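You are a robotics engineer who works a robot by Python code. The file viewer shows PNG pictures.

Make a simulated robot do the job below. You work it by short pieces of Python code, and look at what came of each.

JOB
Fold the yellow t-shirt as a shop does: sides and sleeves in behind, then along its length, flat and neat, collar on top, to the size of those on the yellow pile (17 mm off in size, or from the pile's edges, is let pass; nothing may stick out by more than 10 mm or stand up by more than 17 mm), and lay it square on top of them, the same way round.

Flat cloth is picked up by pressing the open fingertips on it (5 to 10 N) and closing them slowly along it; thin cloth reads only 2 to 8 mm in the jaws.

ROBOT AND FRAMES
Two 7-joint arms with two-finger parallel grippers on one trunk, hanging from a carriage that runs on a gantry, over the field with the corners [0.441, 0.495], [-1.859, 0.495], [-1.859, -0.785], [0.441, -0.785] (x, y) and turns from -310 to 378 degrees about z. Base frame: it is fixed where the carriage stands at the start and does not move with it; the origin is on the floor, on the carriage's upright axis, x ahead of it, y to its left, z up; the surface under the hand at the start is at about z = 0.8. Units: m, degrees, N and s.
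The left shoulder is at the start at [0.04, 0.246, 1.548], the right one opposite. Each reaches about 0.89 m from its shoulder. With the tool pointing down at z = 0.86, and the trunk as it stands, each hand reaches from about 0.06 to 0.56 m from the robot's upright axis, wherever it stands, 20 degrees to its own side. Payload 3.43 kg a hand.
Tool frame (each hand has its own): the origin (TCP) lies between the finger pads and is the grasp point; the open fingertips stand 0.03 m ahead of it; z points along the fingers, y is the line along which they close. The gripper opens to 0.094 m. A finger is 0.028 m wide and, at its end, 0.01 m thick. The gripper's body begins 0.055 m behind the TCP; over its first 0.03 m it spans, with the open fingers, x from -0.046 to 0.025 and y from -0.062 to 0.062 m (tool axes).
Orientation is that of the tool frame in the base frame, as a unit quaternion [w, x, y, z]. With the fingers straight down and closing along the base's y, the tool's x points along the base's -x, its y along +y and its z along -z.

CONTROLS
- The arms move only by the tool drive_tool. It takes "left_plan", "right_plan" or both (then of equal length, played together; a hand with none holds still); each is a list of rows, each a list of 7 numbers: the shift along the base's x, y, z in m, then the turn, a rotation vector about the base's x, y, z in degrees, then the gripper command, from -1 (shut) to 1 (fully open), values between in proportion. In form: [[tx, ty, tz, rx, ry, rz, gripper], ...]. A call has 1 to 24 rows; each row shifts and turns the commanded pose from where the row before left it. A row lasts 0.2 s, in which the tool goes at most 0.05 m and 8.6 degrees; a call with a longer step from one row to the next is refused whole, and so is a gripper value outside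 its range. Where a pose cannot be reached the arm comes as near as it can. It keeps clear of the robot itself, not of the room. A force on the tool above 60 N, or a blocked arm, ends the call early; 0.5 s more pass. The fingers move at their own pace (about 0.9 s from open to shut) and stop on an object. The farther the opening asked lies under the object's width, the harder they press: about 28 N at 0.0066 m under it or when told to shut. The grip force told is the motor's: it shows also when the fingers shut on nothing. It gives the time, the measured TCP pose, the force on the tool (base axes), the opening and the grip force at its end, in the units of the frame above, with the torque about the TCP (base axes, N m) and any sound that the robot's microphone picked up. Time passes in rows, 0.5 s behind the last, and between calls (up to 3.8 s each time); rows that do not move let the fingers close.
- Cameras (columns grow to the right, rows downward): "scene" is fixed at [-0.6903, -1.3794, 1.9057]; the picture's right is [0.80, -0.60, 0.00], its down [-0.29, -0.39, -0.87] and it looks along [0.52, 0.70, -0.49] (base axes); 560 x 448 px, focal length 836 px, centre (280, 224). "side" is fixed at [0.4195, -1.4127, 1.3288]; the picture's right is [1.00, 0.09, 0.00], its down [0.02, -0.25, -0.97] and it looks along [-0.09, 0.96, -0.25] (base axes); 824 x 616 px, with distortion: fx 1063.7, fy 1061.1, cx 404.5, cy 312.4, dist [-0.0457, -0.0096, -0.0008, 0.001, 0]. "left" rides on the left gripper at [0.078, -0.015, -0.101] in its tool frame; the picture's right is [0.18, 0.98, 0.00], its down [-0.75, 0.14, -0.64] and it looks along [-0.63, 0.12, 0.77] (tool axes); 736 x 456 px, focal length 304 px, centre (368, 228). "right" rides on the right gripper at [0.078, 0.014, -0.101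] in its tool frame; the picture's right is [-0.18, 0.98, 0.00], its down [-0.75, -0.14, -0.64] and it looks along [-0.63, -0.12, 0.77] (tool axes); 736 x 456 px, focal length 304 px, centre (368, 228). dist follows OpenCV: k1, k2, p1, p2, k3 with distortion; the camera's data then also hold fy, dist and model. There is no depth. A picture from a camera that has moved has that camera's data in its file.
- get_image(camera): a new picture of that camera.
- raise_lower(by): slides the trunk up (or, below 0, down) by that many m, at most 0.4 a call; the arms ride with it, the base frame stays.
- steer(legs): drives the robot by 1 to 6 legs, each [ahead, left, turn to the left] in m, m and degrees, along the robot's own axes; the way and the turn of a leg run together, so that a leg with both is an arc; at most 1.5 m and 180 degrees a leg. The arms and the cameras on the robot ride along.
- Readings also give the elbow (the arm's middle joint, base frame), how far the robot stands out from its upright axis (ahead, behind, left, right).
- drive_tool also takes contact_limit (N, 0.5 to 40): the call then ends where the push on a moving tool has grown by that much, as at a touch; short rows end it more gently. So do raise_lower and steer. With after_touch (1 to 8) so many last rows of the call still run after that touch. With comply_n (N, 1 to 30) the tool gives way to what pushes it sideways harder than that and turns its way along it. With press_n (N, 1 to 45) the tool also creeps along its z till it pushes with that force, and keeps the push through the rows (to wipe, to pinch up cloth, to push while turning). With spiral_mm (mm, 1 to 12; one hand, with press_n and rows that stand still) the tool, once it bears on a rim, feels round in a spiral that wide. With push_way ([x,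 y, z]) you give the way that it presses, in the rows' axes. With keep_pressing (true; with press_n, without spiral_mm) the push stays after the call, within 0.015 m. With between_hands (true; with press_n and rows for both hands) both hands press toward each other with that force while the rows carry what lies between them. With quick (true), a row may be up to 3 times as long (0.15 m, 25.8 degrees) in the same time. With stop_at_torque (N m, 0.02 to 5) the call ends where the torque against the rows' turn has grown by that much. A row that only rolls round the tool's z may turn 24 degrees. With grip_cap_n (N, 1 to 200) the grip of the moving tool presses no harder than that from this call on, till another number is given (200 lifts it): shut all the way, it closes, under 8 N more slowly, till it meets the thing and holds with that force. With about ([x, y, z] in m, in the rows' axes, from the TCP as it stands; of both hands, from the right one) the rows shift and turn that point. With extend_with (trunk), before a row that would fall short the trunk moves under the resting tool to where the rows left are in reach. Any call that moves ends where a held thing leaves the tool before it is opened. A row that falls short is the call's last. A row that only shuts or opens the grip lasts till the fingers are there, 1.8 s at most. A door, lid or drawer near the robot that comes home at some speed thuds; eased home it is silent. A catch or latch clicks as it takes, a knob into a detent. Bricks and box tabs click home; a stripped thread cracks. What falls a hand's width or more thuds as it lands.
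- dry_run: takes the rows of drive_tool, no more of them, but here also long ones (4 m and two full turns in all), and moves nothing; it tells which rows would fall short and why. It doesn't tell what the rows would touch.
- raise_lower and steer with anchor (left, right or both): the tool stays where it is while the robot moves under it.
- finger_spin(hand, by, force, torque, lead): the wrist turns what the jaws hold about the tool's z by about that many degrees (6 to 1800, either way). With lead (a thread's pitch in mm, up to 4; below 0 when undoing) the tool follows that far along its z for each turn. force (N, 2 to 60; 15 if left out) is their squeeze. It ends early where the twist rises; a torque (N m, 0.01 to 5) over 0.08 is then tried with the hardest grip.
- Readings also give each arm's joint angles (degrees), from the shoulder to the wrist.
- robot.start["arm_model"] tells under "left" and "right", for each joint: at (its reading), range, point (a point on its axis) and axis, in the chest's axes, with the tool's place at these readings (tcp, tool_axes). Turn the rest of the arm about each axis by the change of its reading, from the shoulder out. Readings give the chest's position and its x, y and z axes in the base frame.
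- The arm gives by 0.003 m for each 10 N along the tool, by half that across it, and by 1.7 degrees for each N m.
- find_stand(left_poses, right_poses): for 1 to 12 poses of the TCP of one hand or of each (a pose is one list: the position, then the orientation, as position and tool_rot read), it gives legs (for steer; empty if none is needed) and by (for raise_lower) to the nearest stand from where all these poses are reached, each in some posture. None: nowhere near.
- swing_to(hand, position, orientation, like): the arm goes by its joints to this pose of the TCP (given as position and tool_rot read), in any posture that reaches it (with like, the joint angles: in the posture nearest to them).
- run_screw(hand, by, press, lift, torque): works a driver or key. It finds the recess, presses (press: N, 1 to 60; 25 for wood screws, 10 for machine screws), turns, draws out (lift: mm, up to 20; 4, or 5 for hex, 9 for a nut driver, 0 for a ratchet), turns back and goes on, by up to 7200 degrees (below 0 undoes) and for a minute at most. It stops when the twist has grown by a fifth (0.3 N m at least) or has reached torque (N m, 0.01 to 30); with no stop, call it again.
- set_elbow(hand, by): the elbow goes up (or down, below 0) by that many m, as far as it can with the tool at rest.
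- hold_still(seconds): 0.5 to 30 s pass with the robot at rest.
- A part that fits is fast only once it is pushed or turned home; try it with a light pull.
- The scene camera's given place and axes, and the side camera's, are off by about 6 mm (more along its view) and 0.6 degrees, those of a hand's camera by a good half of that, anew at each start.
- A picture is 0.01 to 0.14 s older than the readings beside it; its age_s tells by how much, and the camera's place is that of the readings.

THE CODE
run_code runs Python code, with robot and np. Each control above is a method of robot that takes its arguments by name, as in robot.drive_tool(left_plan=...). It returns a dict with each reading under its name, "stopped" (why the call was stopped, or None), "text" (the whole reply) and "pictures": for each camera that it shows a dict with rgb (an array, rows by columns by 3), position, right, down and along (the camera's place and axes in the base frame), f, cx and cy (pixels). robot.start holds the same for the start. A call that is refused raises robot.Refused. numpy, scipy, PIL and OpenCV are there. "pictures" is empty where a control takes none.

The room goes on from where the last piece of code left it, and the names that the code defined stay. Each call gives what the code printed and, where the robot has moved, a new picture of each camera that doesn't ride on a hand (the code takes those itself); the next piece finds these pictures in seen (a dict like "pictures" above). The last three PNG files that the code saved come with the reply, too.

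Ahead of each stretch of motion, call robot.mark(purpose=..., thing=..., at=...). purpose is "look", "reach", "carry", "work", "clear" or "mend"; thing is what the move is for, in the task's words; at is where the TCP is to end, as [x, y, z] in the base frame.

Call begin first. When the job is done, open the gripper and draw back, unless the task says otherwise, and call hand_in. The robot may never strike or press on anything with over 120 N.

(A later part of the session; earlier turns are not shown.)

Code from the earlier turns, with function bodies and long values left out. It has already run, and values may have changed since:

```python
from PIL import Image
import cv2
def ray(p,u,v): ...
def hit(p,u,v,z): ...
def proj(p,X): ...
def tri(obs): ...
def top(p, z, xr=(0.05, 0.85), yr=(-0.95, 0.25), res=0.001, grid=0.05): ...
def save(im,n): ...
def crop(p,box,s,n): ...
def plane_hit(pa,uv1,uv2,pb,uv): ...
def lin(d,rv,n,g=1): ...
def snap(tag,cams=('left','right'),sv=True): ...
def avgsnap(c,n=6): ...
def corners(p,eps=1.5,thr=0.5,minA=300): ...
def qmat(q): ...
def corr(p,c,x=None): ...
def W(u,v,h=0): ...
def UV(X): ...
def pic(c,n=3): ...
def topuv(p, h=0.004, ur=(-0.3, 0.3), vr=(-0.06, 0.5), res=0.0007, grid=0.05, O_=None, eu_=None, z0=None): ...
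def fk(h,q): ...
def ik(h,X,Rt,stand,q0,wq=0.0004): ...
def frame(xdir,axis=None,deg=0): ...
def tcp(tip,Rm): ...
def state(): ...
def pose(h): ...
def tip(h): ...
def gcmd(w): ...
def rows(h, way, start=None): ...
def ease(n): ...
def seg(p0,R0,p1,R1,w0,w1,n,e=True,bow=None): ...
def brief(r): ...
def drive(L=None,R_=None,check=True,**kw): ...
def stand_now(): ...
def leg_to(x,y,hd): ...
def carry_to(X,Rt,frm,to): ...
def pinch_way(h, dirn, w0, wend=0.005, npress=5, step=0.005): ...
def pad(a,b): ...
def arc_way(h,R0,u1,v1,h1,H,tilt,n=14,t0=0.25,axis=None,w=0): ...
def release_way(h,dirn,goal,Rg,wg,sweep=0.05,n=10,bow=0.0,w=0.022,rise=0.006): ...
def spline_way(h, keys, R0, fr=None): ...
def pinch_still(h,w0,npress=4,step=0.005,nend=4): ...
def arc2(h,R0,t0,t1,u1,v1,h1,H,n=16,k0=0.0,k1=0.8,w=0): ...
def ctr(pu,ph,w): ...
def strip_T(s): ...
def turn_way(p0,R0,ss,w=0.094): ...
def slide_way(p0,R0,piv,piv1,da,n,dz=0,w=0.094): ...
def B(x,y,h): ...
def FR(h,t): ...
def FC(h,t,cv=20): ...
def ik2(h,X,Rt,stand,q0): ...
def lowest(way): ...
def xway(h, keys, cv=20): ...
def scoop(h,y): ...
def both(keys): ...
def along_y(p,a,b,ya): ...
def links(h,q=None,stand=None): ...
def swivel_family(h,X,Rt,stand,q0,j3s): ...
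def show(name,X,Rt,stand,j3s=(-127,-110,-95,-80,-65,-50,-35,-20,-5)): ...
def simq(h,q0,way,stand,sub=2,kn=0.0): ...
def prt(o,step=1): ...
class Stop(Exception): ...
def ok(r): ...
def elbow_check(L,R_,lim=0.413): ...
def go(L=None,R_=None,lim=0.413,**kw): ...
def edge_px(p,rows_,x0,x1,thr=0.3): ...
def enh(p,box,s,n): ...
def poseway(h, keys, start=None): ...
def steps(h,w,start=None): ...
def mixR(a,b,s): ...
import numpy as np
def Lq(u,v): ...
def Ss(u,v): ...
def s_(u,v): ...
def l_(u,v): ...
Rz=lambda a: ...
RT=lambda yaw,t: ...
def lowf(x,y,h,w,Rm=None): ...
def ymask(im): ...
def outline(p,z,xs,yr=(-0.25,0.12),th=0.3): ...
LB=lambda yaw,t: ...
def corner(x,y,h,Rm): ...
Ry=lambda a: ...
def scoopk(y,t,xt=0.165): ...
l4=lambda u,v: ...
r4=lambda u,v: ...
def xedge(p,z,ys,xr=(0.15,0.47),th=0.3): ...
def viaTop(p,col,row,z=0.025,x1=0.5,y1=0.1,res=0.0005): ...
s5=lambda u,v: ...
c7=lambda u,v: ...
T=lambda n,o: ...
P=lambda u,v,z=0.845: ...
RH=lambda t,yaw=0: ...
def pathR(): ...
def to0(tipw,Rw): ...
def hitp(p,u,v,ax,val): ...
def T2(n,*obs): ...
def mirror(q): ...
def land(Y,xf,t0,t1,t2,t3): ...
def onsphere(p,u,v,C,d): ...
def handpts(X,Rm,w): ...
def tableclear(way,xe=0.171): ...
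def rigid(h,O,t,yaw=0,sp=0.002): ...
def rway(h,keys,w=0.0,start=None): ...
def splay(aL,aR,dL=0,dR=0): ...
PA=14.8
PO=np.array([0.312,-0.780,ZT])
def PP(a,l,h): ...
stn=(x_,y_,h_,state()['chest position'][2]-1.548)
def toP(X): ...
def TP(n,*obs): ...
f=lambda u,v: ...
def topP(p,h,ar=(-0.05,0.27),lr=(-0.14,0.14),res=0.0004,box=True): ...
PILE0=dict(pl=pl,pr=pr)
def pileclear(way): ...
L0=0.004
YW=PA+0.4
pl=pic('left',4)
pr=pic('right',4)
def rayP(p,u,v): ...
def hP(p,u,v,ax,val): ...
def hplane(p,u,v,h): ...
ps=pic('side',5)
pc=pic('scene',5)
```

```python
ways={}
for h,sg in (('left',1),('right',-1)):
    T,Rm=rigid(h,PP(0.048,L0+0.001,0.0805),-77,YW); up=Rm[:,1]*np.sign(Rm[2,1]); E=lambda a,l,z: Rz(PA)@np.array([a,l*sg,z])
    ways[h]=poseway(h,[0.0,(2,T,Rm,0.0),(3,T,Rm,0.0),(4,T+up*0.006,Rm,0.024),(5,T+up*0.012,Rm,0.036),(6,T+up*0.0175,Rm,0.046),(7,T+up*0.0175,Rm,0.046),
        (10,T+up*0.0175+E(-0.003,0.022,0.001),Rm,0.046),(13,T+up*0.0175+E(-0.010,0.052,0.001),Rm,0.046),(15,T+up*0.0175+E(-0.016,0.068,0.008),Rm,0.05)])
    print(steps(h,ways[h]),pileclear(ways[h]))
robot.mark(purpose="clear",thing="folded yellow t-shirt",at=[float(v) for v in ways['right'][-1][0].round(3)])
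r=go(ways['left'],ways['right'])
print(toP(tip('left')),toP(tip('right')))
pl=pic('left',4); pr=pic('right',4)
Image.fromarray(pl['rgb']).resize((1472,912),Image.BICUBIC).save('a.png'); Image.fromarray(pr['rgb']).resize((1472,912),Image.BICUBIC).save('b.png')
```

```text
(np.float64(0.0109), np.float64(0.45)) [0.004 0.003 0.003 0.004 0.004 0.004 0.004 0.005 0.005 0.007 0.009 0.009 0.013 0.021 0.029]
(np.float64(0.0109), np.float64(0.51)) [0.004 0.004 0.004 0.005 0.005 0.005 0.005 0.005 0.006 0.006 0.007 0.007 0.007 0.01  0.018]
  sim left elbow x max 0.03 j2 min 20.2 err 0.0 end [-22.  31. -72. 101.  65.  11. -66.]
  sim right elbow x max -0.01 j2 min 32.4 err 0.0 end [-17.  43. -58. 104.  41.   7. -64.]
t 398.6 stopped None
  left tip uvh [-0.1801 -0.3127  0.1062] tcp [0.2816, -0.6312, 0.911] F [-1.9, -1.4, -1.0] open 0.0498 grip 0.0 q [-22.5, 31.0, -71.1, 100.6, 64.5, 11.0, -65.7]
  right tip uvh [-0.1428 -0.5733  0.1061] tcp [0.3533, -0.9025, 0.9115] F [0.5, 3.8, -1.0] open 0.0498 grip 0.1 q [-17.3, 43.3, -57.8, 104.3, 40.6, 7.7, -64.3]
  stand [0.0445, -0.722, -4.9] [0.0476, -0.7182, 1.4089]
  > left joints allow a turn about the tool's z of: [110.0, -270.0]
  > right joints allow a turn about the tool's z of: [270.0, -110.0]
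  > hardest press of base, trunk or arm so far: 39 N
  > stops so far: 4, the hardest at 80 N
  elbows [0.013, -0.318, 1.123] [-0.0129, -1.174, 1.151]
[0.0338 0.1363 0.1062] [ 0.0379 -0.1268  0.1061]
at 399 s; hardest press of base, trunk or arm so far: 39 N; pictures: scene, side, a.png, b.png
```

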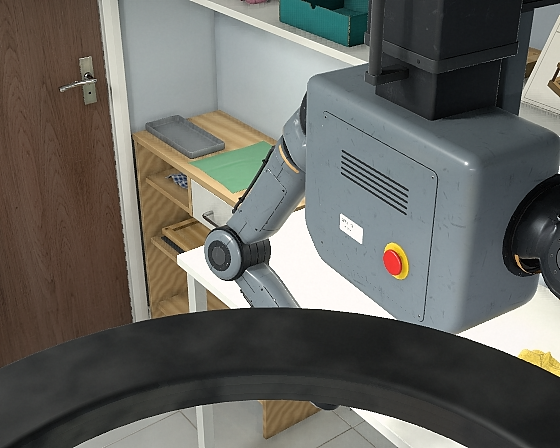

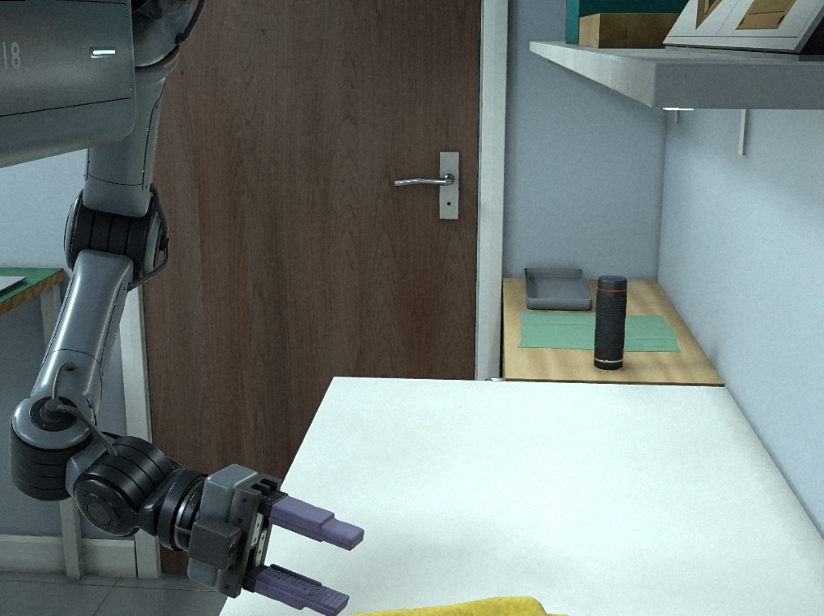

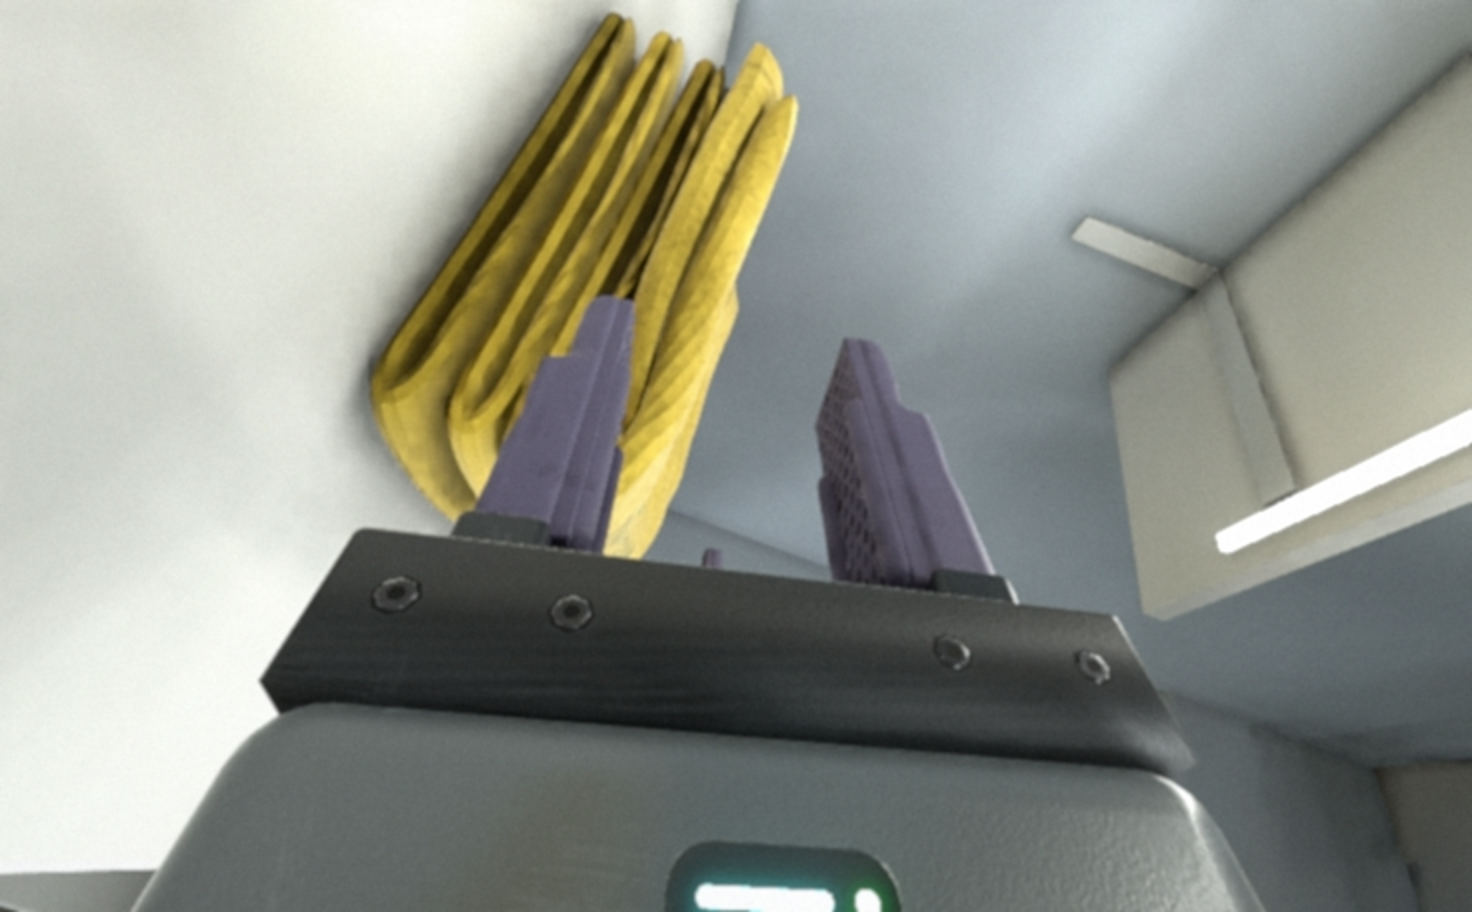

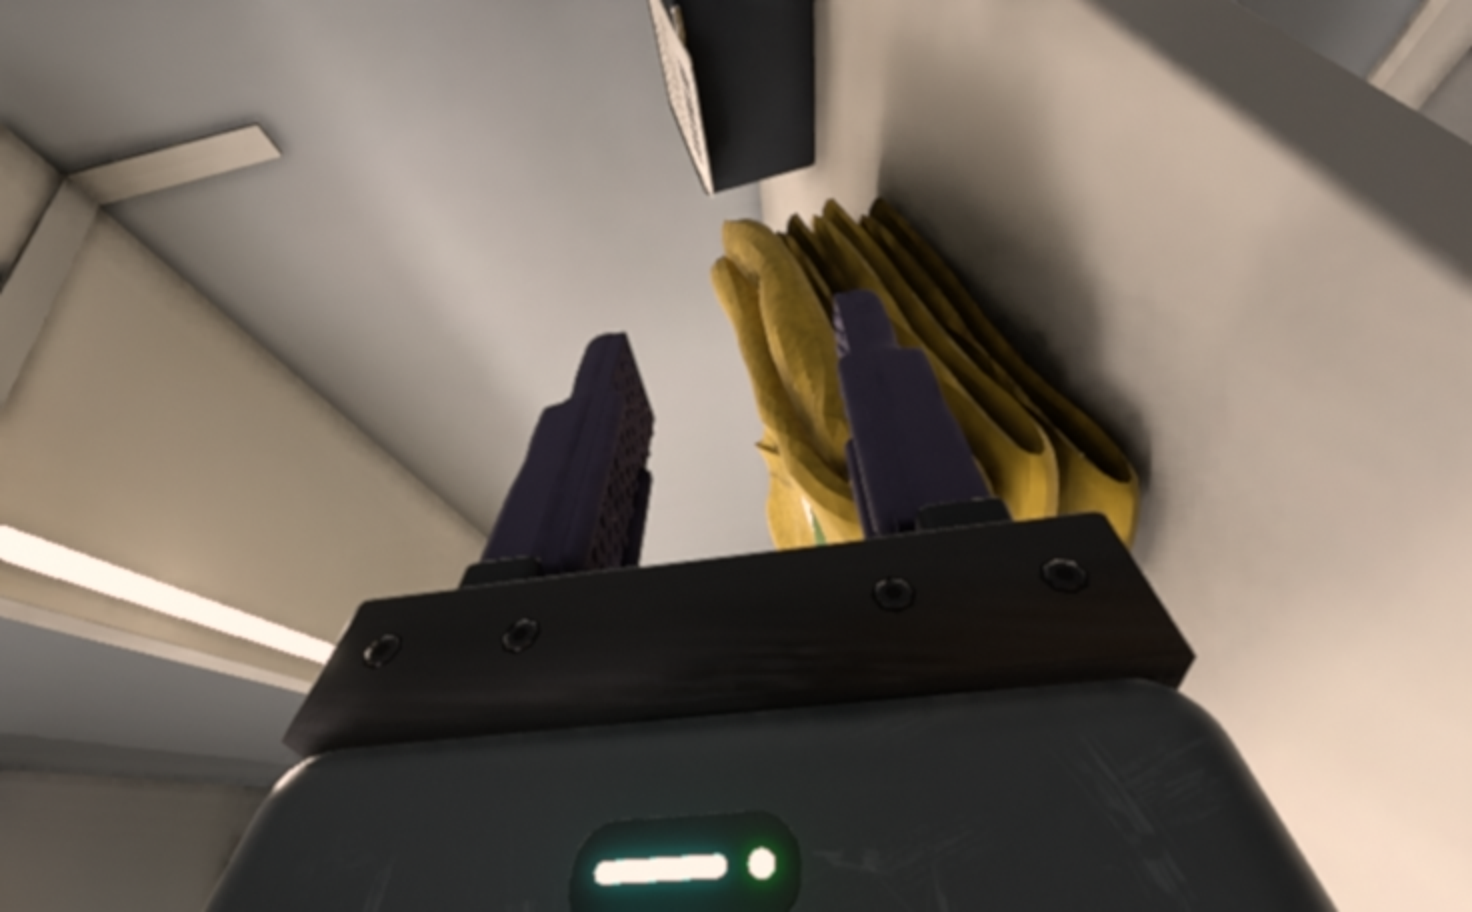

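```python
V1=dict(pl=pl,pr=pr)
def FP(h,t,cv): return Rz(PA)@FC(h,t,cv)
ways={}
for h,sg in (('left',1),('right',-1)):
    R0=pose(h)[1]; Rv=FP(h,-18,7)
    ways[h]=poseway(h,[0.05,(3,PP(0.04,sg*0.132,0.14),mixR(R0,Rv,0.15),0.06),(8,PP(0.075,sg*0.105,0.19),mixR(R0,Rv,0.65),0.085),(12,PP(0.105,sg*0.078,0.20),Rv,0.094)])
    print(h,steps(h,ways[h]),pileclear(ways[h])); o=simq(h,state()[h+'_joint angles'],ways[h],stn); prt(o,3); print(links(h,o[-1][0],stn)[3:].round(3).tolist())
    w=poseway(h,[0.094,(5,PP(0.16,sg*0.06,0.075),FP(h,-5,10),0.05),(8,PP(0.04,sg*0.06,0.075),FP(h,-5,10),0.05)],start=ways[h][-1][:2]); o2=simq(h,o[-1][0],w,stn); prt([o2[4],o2[7]])
print(robot.dry_run(left_plan=rows('left',ways['left']),right_plan=rows('right',ways['right']))['text'])
```

```text
left (np.float64(0.0182), np.float64(6.31)) [0.029 0.035 0.045 0.052 0.064 0.076 0.087 0.096 0.103 0.11  0.116 0.122]
    [-23.  32. -71. 106.  64.   6. -68.] 0.0 [ 0.012 -0.311  1.127]
    [-24.  33. -70. 121.  65. -12. -78.] 0.0 [ 0.009 -0.308  1.13 ]
    [ -22.   20.  -63.  133.   74.  -40. -100.] 0.0 [ 0.005 -0.376  1.101]
    [ -28.  -22.  -39.  132.   84.  -48. -149.] 0.0 [-0.027 -0.61   1.127]
    [ -24.  -23.  -37.  129.   84.  -51. -146.] 0.0051 [-0.005 -0.617  1.12 ]
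[[-0.005, -0.617, 1.12], [0.244, -0.71, 1.224], [0.288, -0.658, 1.186], [0.316, -0.663, 1.139]]
    [  -2.  -23.  -15.   95.   84.  -73. -142.] 0.0009 [ 0.118 -0.617  1.1  ]
    [ -21.  -23.  -29.  109.   84.  -65. -138.] 0.0003 [ 0.011 -0.615  1.114]
    [ -21.  -23.  -29.  109.   84.  -65. -138.] 0.0003 [ 0.011 -0.615  1.114]
right (np.float64(0.0183), np.float64(5.98)) [0.023 0.033 0.043 0.053 0.065 0.077 0.088 0.097 0.103 0.11  0.117 0.122]
    [-18.  46. -57. 109.  39.   2. -65.] 0.0 [-0.012 -1.187  1.162]
    [-16.  53. -55. 123.  33. -19. -63.] 0.0 [ 0.002 -1.217  1.188]
    [ -4.  53. -50. 133.   4. -51. -43.] 0.0 [ 0.051 -1.222  1.185]
    [ 21.  37. -43. 127. -80. -57.  27.] 0.0 [ 0.175 -1.163  1.153]
    [ 50.  36. -68. 120. -84. -40.  49.] 0.0 [ 0.282 -1.159  1.229]
[[0.282, -1.159, 1.229], [0.404, -0.905, 1.271], [0.375, -0.872, 1.207], [0.39, -0.861, 1.155]]
    [ 48.  22. -73.  83. -72. -32.  26.] 0.0 [ 0.305 -1.086  1.197]
    [ 39.  35. -74. 107. -71. -39.  35.] 0.0 [ 0.244 -1.152  1.185]
    [ 39.  35. -74. 107. -71. -39.  35.] 0.0 [ 0.244 -1.152  1.185]
left hand would fall short: row 10, 11, 12 (row 10: the arm would meet the robot's body; short by 0.011 m and 4.0 degrees; another posture of the arm reaches the last pose; with extend_with the robot looks for a place from which the rows are in reach)
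at 399 s; hardest press of base, trunk or arm so far: 39 N; pictures: scene, side
```

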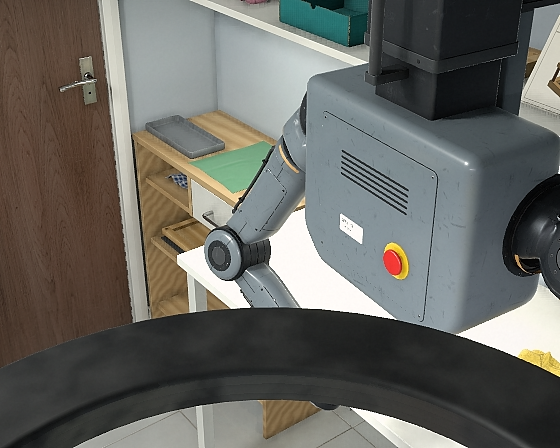

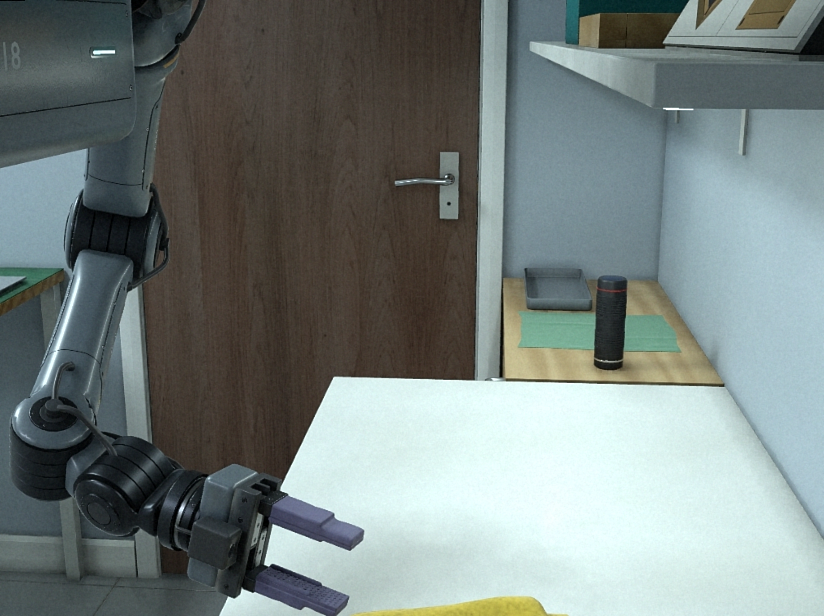

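```python
st2=(stn[0],stn[1],stn[2],-0.005); dzz=st2[3]-stn[3]
for cvs in ((22,10),(26,12)):
  for h,sg in (('left',1),('right',-1)):
    X0,R0=pose(h); s=(X0+[0,0,dzz],R0); Rv=FP(h,-12,cvs[1]); Rm_=FP(h,-32,cvs[0] if h=='left' else 6)
    w=poseway(h,[0.05,(7,PP(0.075,sg*0.105,0.215),Rm_,0.085),(12,PP(0.105,sg*0.075,0.19),Rv,0.094)],start=s)
    print(h,cvs,steps(h,w,s)); o=simq(h,state()[h+'_joint angles'],w,st2); prt(o,3); print(links(h,o[-1][0],st2)[3:].round(3).tolist())
    w=poseway(h,[0.094,(5,PP(0.16,sg*0.06,0.075),FP(h,-5,10),0.05),(8,PP(0.04,sg*0.06,0.075),FP(h,-5,10),0.05)],start=w[-1][:2]); o2=simq(h,o[-1][0],w,st2); prt([o2[4],o2[7]],1)
```

```text
left (22, 10) (np.float64(0.0121), np.float64(6.51))
    [-22.  32. -70. 105.  62.   3. -66.] 0.0 [ 0.016 -0.313  1.259]
    [-20.  33. -66. 116.  55. -23. -63.] 0.0 [ 0.03  -0.307  1.258]
    [-16.  32. -58. 120.  38. -49. -50.] 0.0 [ 0.056 -0.312  1.249]
    [-14.  22. -45. 116.  22. -68. -45.] 0.0 [ 0.06  -0.366  1.225]
    [-12.  12. -37. 110.  16. -78. -48.] 0.0 [ 0.066 -0.422  1.21 ]
[[0.066, -0.422, 1.21], [0.272, -0.618, 1.196], [0.341, -0.655, 1.201], [0.354, -0.662, 1.148]]
    [ -4.  -4. -18.  79.  -0. -66. -53.] 0.0 [ 0.11  -0.508  1.204]
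    [-17.   2. -33.  91.  11. -64. -50.] 0.0 [ 0.035 -0.475  1.211]
    [-17.   2. -33.  91.  11. -64. -50.] 0.0 [ 0.035 -0.475  1.211]
right (22, 10) (np.float64(0.0118), np.float64(6.53))
    [-16.  45. -57. 109.  37.  -2. -64.] 0.0 [-0.007 -1.183  1.291]
    [-10.  47. -55. 117.  21. -30. -58.] 0.0 [ 0.022 -1.195  1.295]
    [ -1.  41. -45. 116. -18. -52. -33.] 0.0 [ 0.066 -1.173  1.272]
    [  6.  28. -36. 106. -55. -57. -13.] 0.0 [ 0.112 -1.115  1.24 ]
    [ 13.  20. -34.  96. -73. -58.  -2.] 0.0 [ 0.155 -1.074  1.232]
[[0.155, -1.074, 1.232], [0.41, -0.946, 1.229], [0.399, -0.874, 1.201], [0.407, -0.862, 1.148]]
    [ 25.   9. -45.  57. -50. -48. -24.] 0.0 [ 0.226 -1.012  1.246]
    [  9.  22. -45.  83. -50. -52. -17.] 0.0 [ 0.129 -1.08   1.228]
    [  9.  22. -45.  83. -50. -52. -17.] 0.0 [ 0.129 -1.08   1.228]
left (26, 12) (np.float64(0.0121), np.float64(6.43))
    [-22.  33. -70. 105.  62.   3. -65.] 0.0 [ 0.017 -0.311  1.26 ]
    [-20.  35. -66. 116.  52. -21. -60.] 0.0 [ 0.036 -0.297  1.263]
    [-14.  37. -58. 120.  31. -46. -41.] 0.0 [ 0.068 -0.289  1.261]
    [-13.  26. -44. 117.   8. -65. -31.] 0.0 [ 0.068 -0.344  1.232]
    [-13.  13. -33. 111.  -2. -76. -34.] 0.0 [ 0.063 -0.414  1.211]
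[[0.063, -0.414, 1.211], [0.281, -0.596, 1.196], [0.339, -0.648, 1.2], [0.353, -0.656, 1.147]]
    [ -2.   1. -22.  79. -11. -66. -39.] 0.0 [ 0.123 -0.483  1.203]
    [-13.   8. -37.  91.   2. -65. -35.] 0.0 [ 0.057 -0.445  1.208]
    [-13.   8. -37.  91.   2. -65. -35.] 0.0 [ 0.057 -0.445  1.208]
right (26, 12) (np.float64(0.0117), np.float64(6.53))
    [-16.  45. -57. 109.  37.  -2. -64.] 0.0 [-0.007 -1.183  1.291]
    [-10.  47. -55. 117.  21. -30. -58.] 0.0 [ 0.022 -1.195  1.295]
    [ -1.  41. -45. 116. -18. -52. -33.] 0.0 [ 0.066 -1.173  1.272]
    [  7.  29. -36. 106. -56. -55. -12.] 0.0 [ 0.114 -1.119  1.242]
    [ 14.  21. -35.  96. -72. -55.  -2.] 0.0 [ 0.158 -1.082  1.236]
[[0.158, -1.082, 1.236], [0.412, -0.953, 1.229], [0.401, -0.881, 1.199], [0.409, -0.867, 1.147]]
    [ 25.   9. -46.  57. -51. -48. -22.] 0.0 [ 0.228 -1.013  1.247]
    [ 10.  23. -47.  83. -50. -51. -16.] 0.0 [ 0.132 -1.082  1.23 ]
    [ 10.  23. -47.  83. -50. -51. -16.] 0.0 [ 0.132 -1.082  1.23 ]
at 399 s; hardest press of base, trunk or arm so far: 39 N; pictures: none, as the robot has not moved
```

```python
robot.mark(purpose="reach",thing="folded yellow t-shirt on the pile, to press it flat",at=[0.47,-0.80,0.90])
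r=ok(robot.raise_lower(by=0.132))
x_,y_,h_=stand_now(); stn=(x_,y_,h_,state()['chest position'][2]-1.548)
V2=dict(pl=pic('left',3),pr=pic('right',3))
ways={}
for h,sg in (('left',1),('right',-1)):
    Rv=FP(h,-12,14 if h=='left' else 8); Rm_=FP(h,-32,27 if h=='left' else 6)
    ways[h]=poseway(h,[0.05,(7,PP(0.075,sg*0.10,0.215),Rm_,0.085),(12,PP(0.105,0.062 if h=='left' else -0.072,0.185),Rv,0.094)])
r=go(ways['left'],ways['right'])
pl=pic('left',5); pr=pic('right',5); V3=dict(pl=pl,pr=pr)
Image.fromarray(pl['rgb']).resize((1472,912),Image.BICUBIC).save('a.png'); Image.fromarray(pr['rgb']).resize((1472,912),Image.BICUBIC).save('b.png')
save(np.hstack([topP(pl,0.08,lr=(-0.13,0.13)),topP(pr,0.08,lr=(-0.13,0.13))]),'c.png')
print(toP(pl['position']),toP(pr['position']))
```

```text
t 400.8 stopped None
  left tip uvh [-0.1797 -0.3127  0.2377] tcp [0.282, -0.6311, 1.0425] F [-0.6, 0.0, 0.2] open 0.0498 grip 0.1 q [-21.7, 31.2, -72.1, 100.3, 65.3, 10.6, -65.2]
  right tip uvh [-0.1434 -0.5734  0.2377] tcp [0.3528, -0.9027, 1.0431] F [1.1, 2.2, -3.0] open 0.0498 grip 0.1 q [-17.0, 43.4, -58.2, 104.1, 41.0, 7.8, -64.1]
  stand [0.0445, -0.722, -4.9] [0.0476, -0.7182, 1.5411]
  > hardest press of base, trunk or arm so far: 39 N
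  > stops so far: 4, the hardest at 80 N
  elbows [0.017, -0.318, 1.254] [-0.012, -1.175, 1.284]
  sim left elbow x max 0.083 j2 min 12.2 err 0.0 end [-12.  12. -33. 110.  -7. -74. -30.]
  sim right elbow x max 0.144 j2 min 16.9 err 0.0 end [ 10.  17. -31.  95. -72. -64.  -5.]
t 403.7 stopped None
  left tip uvh [-0.101  -0.377   0.1859] tcp [0.3892, -0.6874, 1.0134] F [-2.4, 1.1, 0.3] open 0.0933 grip 0.0 q [-11.1, 13.6, -32.6, 109.6, -14.5, -74.2, -22.3]
  right tip uvh [-0.0838 -0.5107  0.1856] tcp [0.4264, -0.8289, 1.0136] F [1.3, -1.2, 0.3] open 0.0918 grip 0.1 q [11.8, 18.8, -33.9, 95.9, -71.5, -61.7, -2.6]
  stand [0.0445, -0.722, -4.9] [0.0476, -0.7182, 1.5411]
  > left joints allow a turn about the tool's z of: [280.0, -120.0]
  > right joints allow a turn about the tool's z of: [260.0, -230.0]
  > hardest press of base, trunk or arm so far: 39 N
  > stops so far: 4, the hardest at 80 N
  elbows [0.075, -0.41, 1.209] [0.151, -1.067, 1.227]
[0.0694 0.1705 0.2881] [ 0.063  -0.1687  0.2995]
at 404 s; hardest press of base, trunk or arm so far: 39 N; pictures: scene, side, a.png, b.png, c.png
```

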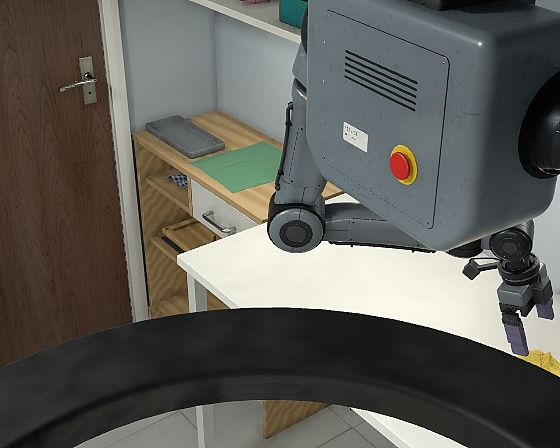

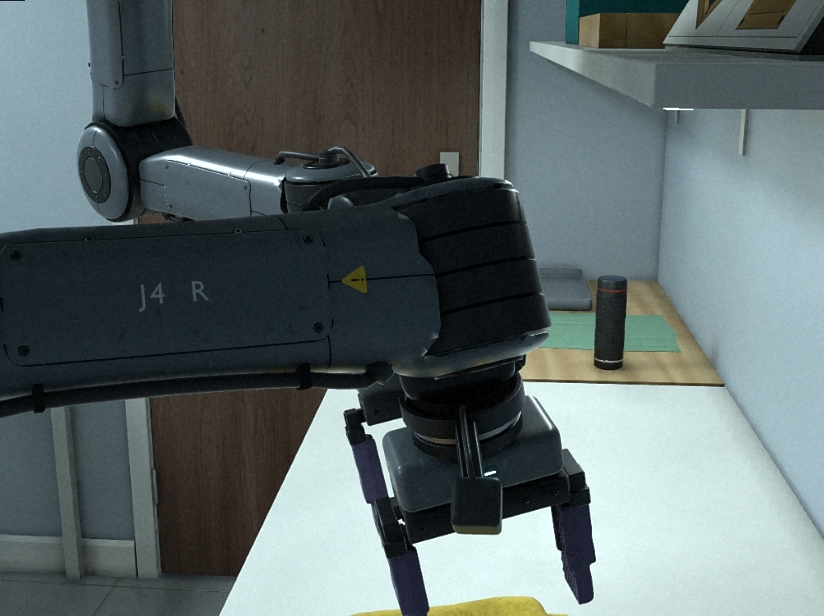

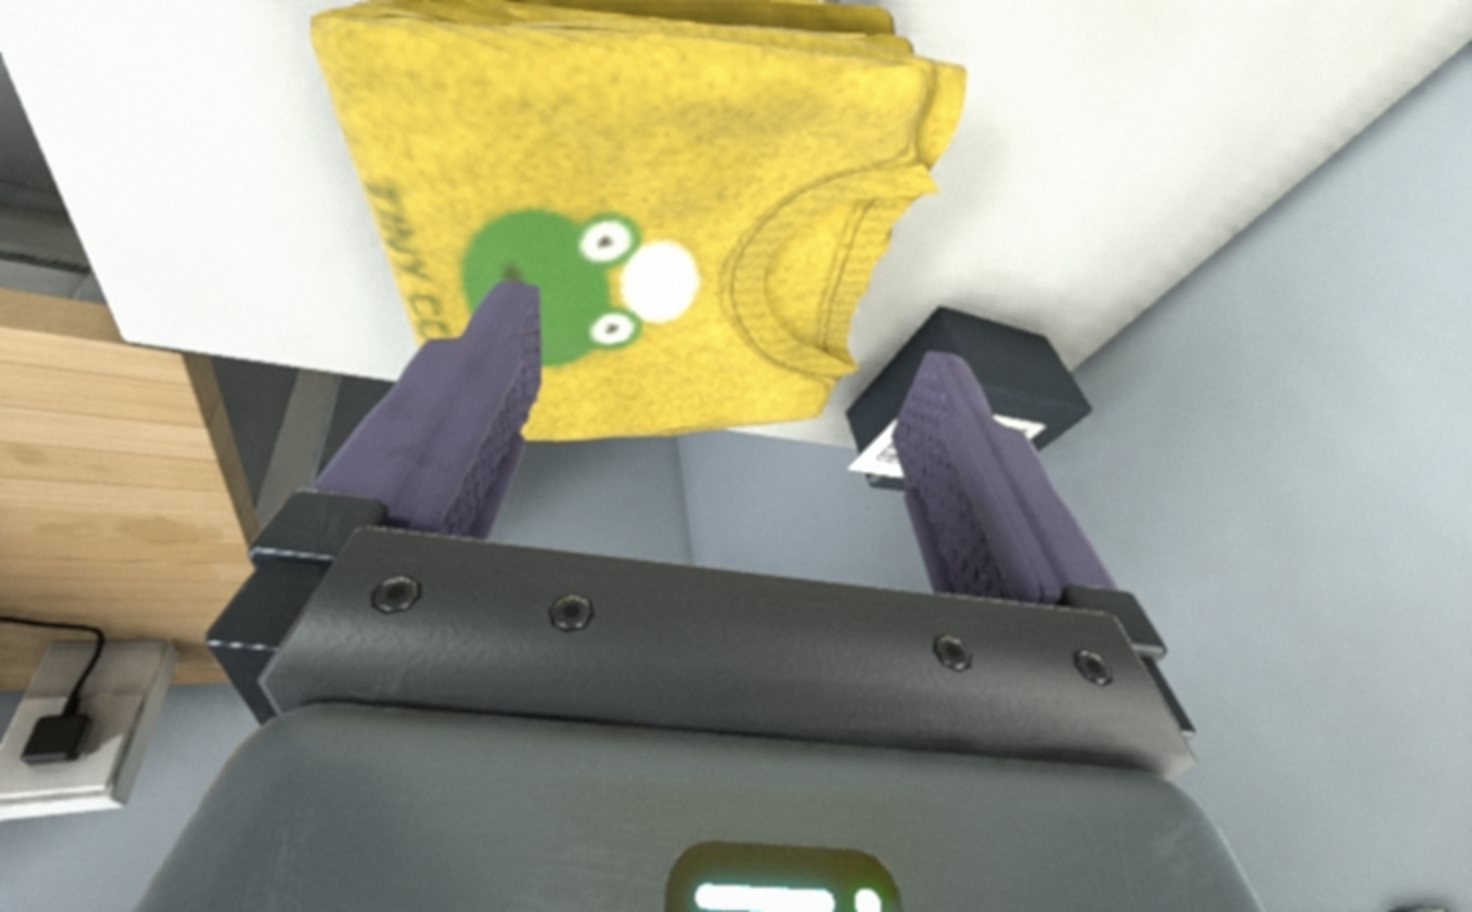

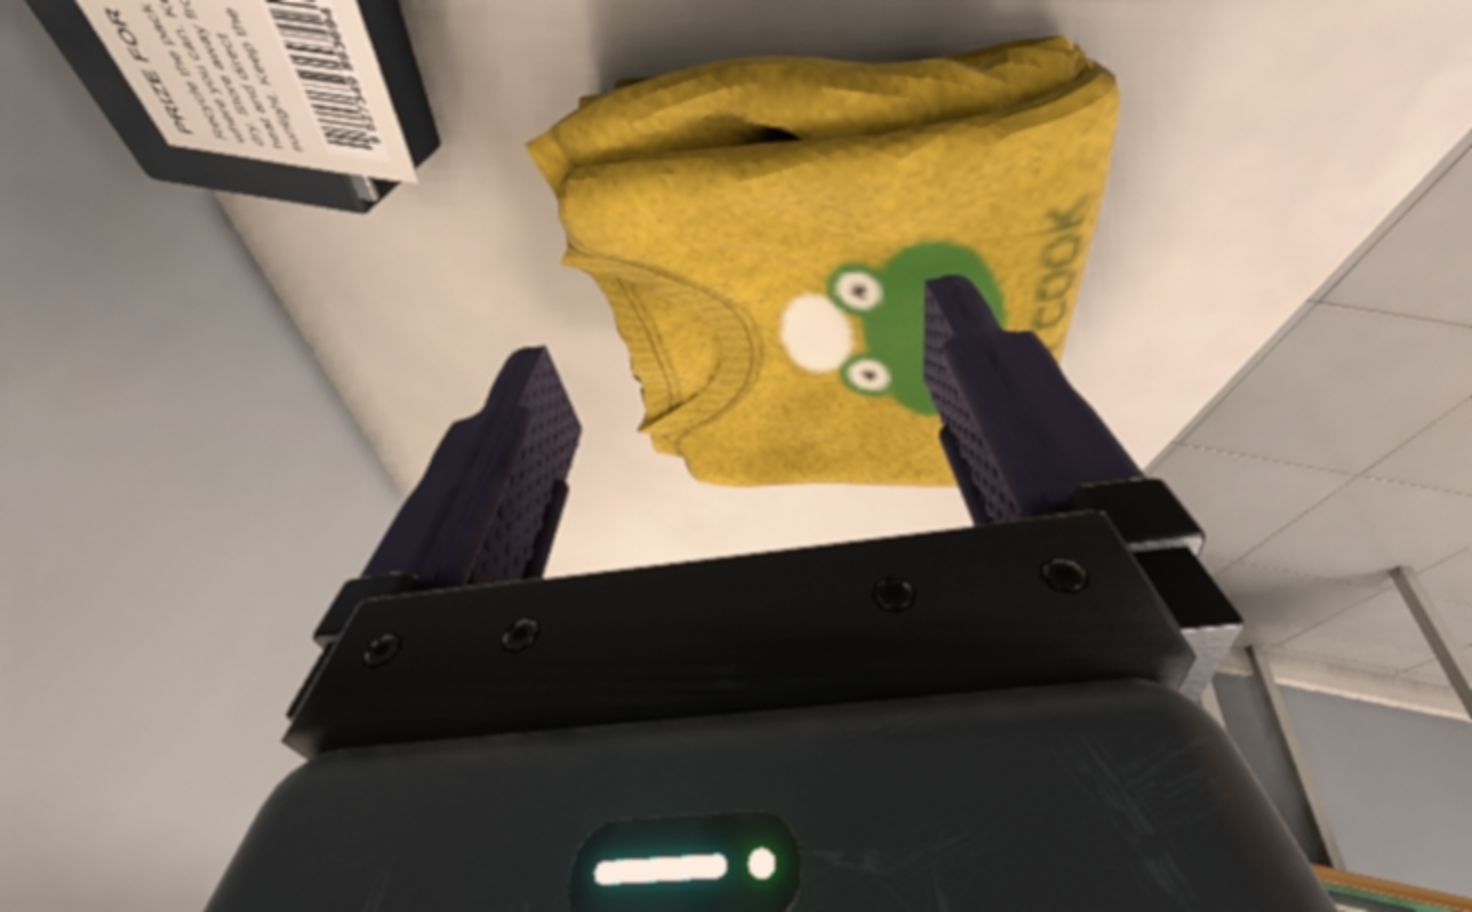

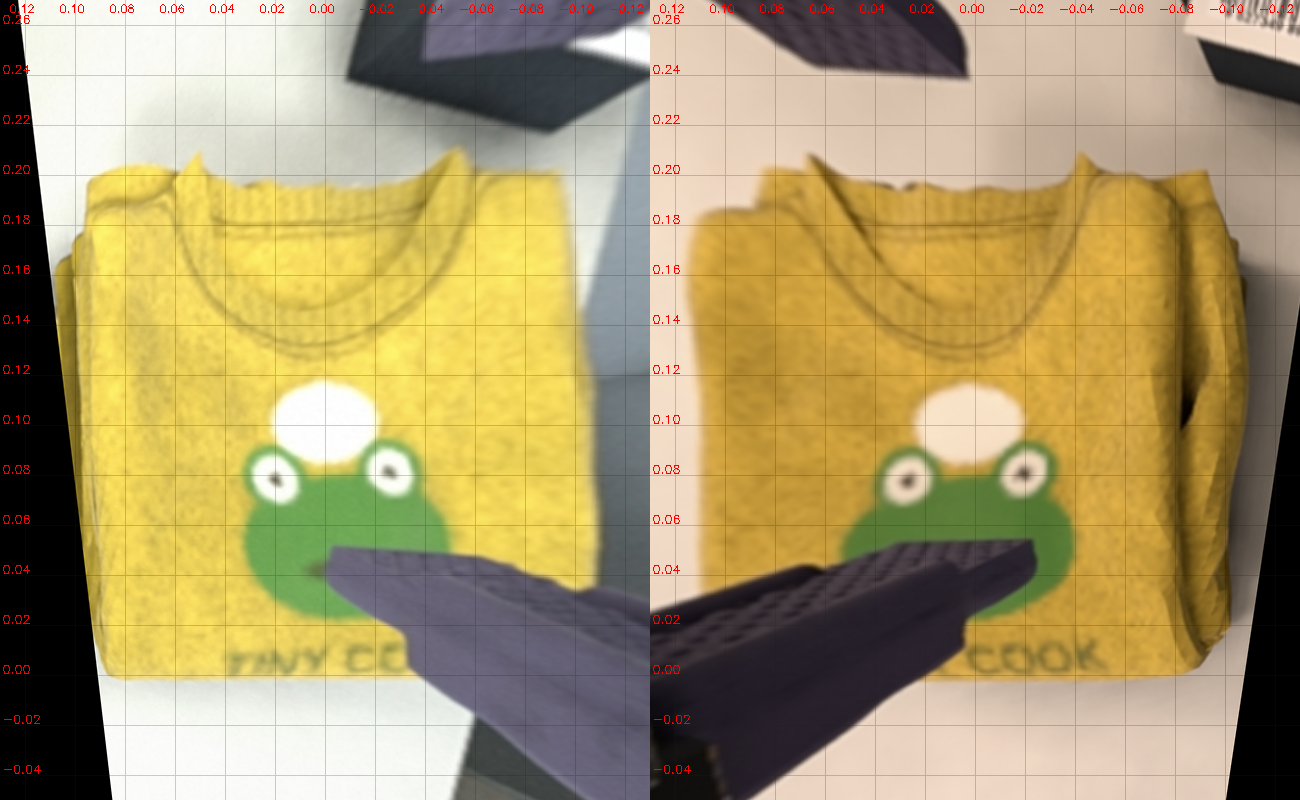

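```python
pl,pr=V3['pl'],V3['pr']
for n,a,b in [('eyeL',(605,241),(869,375)),('eyeR',(612,329),(858,290)),('hat',(660,282),(817,332)),('neckL',(938,190),(640,431)),('neckR',(857,371),(562,263)),('collar',(722,285),(763,345)),('collar in',(768,288),(720,352)),('hemL',(965,70),(655,448))]:
    TP(n,(pl,*f(*a)),(pr,*f(*b)))
def sil(p,lat,As,hr=(0.05,0.13)):
    m=ymask(p['rgb']).astype(np.float32); out=[]
    for a in As:
        hs=np.arange(hr[0],hr[1],0.0005); uv=proj(p,np.array([PP(a,lat,h) for h in hs])).astype(np.float32)
        v=cv2.remap(m,uv[None,:,0],uv[None,:,1],cv2.INTER_LINEAR)[0]; i=np.where(v>0.3)[0]; out.append(round(float(hs[i[-1]]),4) if len(i) else None)
    return out
As=np.arange(0.02,0.2,0.02)
print('cams V1',toP(V1['pl']['position']).round(3),toP(V1['pr']['position']).round(3))
print('left top',sil(V1['pl'],0.08,As)); print('right top',sil(V1['pr'],-0.07,As))
def edgeP(p,h,As,sg):
    m=ymask(p['rgb']).astype(np.float32); out=[]
    for a in As:
        ls=np.arange(0.04,0.13,0.0005)*sg; uv=proj(p,np.array([PP(a,l,h) for l in ls])).astype(np.float32)
        v=cv2.remap(m,uv[None,:,0],uv[None,:,1],cv2.INTER_LINEAR)[0]; i=np.where(v>0.3)[0]; out.append(round(float(ls[i[-1]]),4) if len(i) else None)
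    return out
As=np.arange(0.02,0.205,0.02)
print('right edge',edgeP(pr,0.067,As,-1)); print('pile right (arrival view)',edgeP(PILE0['pr'],0.03,As,-1))
print('pile left (arrival, far side)',edgeP(PILE0['pr'],0.055,As[:6],1))
def sideP(p,lat,ar=(-0.03,0.24),hr=(-0.005,0.125),res=0.00022):
    A_,H_=np.meshgrid(np.arange(*ar,res),np.arange(hr[1],hr[0],-res)); W=PO+np.stack([A_,np.full_like(A_,lat),H_],-1)@Rz(PA).T
    uv=proj(p,W).astype(np.float32); im=cv2.remap(np.ascontiguousarray(p['rgb']),uv[...,0],uv[...,1],cv2.INTER_CUBIC); ov=im.copy()
    for h in np.arange(0,hr[1],0.02): r_=int((hr[1]-h)/res); cv2.line(ov,(0,r_),(im.shape[1],r_),(0,0,255),1); cv2.putText(im,f'{h:.2f}',(2,r_-2),0,0.45,(255,0,0),1)
    for a in np.arange(0,ar[1],0.04): c_=int((a-ar[0])/res); cv2.line(ov,(c_,0),(c_,im.shape[0]),(0,0,255),1); cv2.putText(im,f'{a:.2f}',(c_,14),0,0.45,(255,0,0),1)
    return cv2.addWeighted(im,0.75,ov,0.25,0)
g=lambda im,k: np.clip(255*(im/255.)**k,0,255).astype(np.uint8)
save(np.vstack([sideP(V1['pl'],0.09),g(sideP(V1['pr'],-0.09),0.7)]),'a.png')
save(np.vstack([sideP(V2['pl'],0.09),g(sideP(V2['pr'],-0.09),0.7)]),'b.png')
save(g(np.array(Image.fromarray(pr['rgb']).crop((250,5,575,145)).resize((1300,560),Image.BICUBIC)),0.7),'c.png')
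```

```text
eyeL alh [0.0778 0.0233 0.0842] [0.6, 0.5]
eyeR alh [ 0.0809 -0.0224  0.0838] [0.4, 0.4]
hat alh [0.1005 0.0011 0.0798] [0.9, 0.8]
neckL alh [0.2016 0.0566 0.0895] [1.1, 0.8]
neckR alh [ 0.2051 -0.046   0.0873] [1.1, 1.3]
collar alh [0.1257 0.0042 0.0841] [1.5, 1.4]
collar in alh [0.1457 0.0054 0.0867] [1.2, 1.1]
hemL alh [0.2059 0.0904 0.0707] [2.6, 1.5]
cams V1 [-0.04   0.27   0.108] [-0.089 -0.215  0.119]
left top [0.1025, 0.1015, 0.1, 0.1005, 0.095, 0.095, 0.096, 0.0955, 0.094]
right top [0.108, 0.106, 0.1015, 0.097, 0.0955, 0.0945, 0.093, 0.0935, 0.094]
right edge [-0.098, -0.098, -0.0975, -0.1, -0.104, -0.106, -0.105, -0.105, -0.101, -0.091]
pile right (arrival view) [-0.048, -0.086, -0.0855, -0.0855, -0.0865, -0.088, -0.0895, -0.0905, -0.0915, -0.0885]
pile left (arrival, far side) [0.0885, 0.089, 0.0905, 0.092, 0.094, 0.0945]
at 404 s; hardest press of base, trunk or arm so far: 39 N; pictures: a.png, b.png, c.png
```

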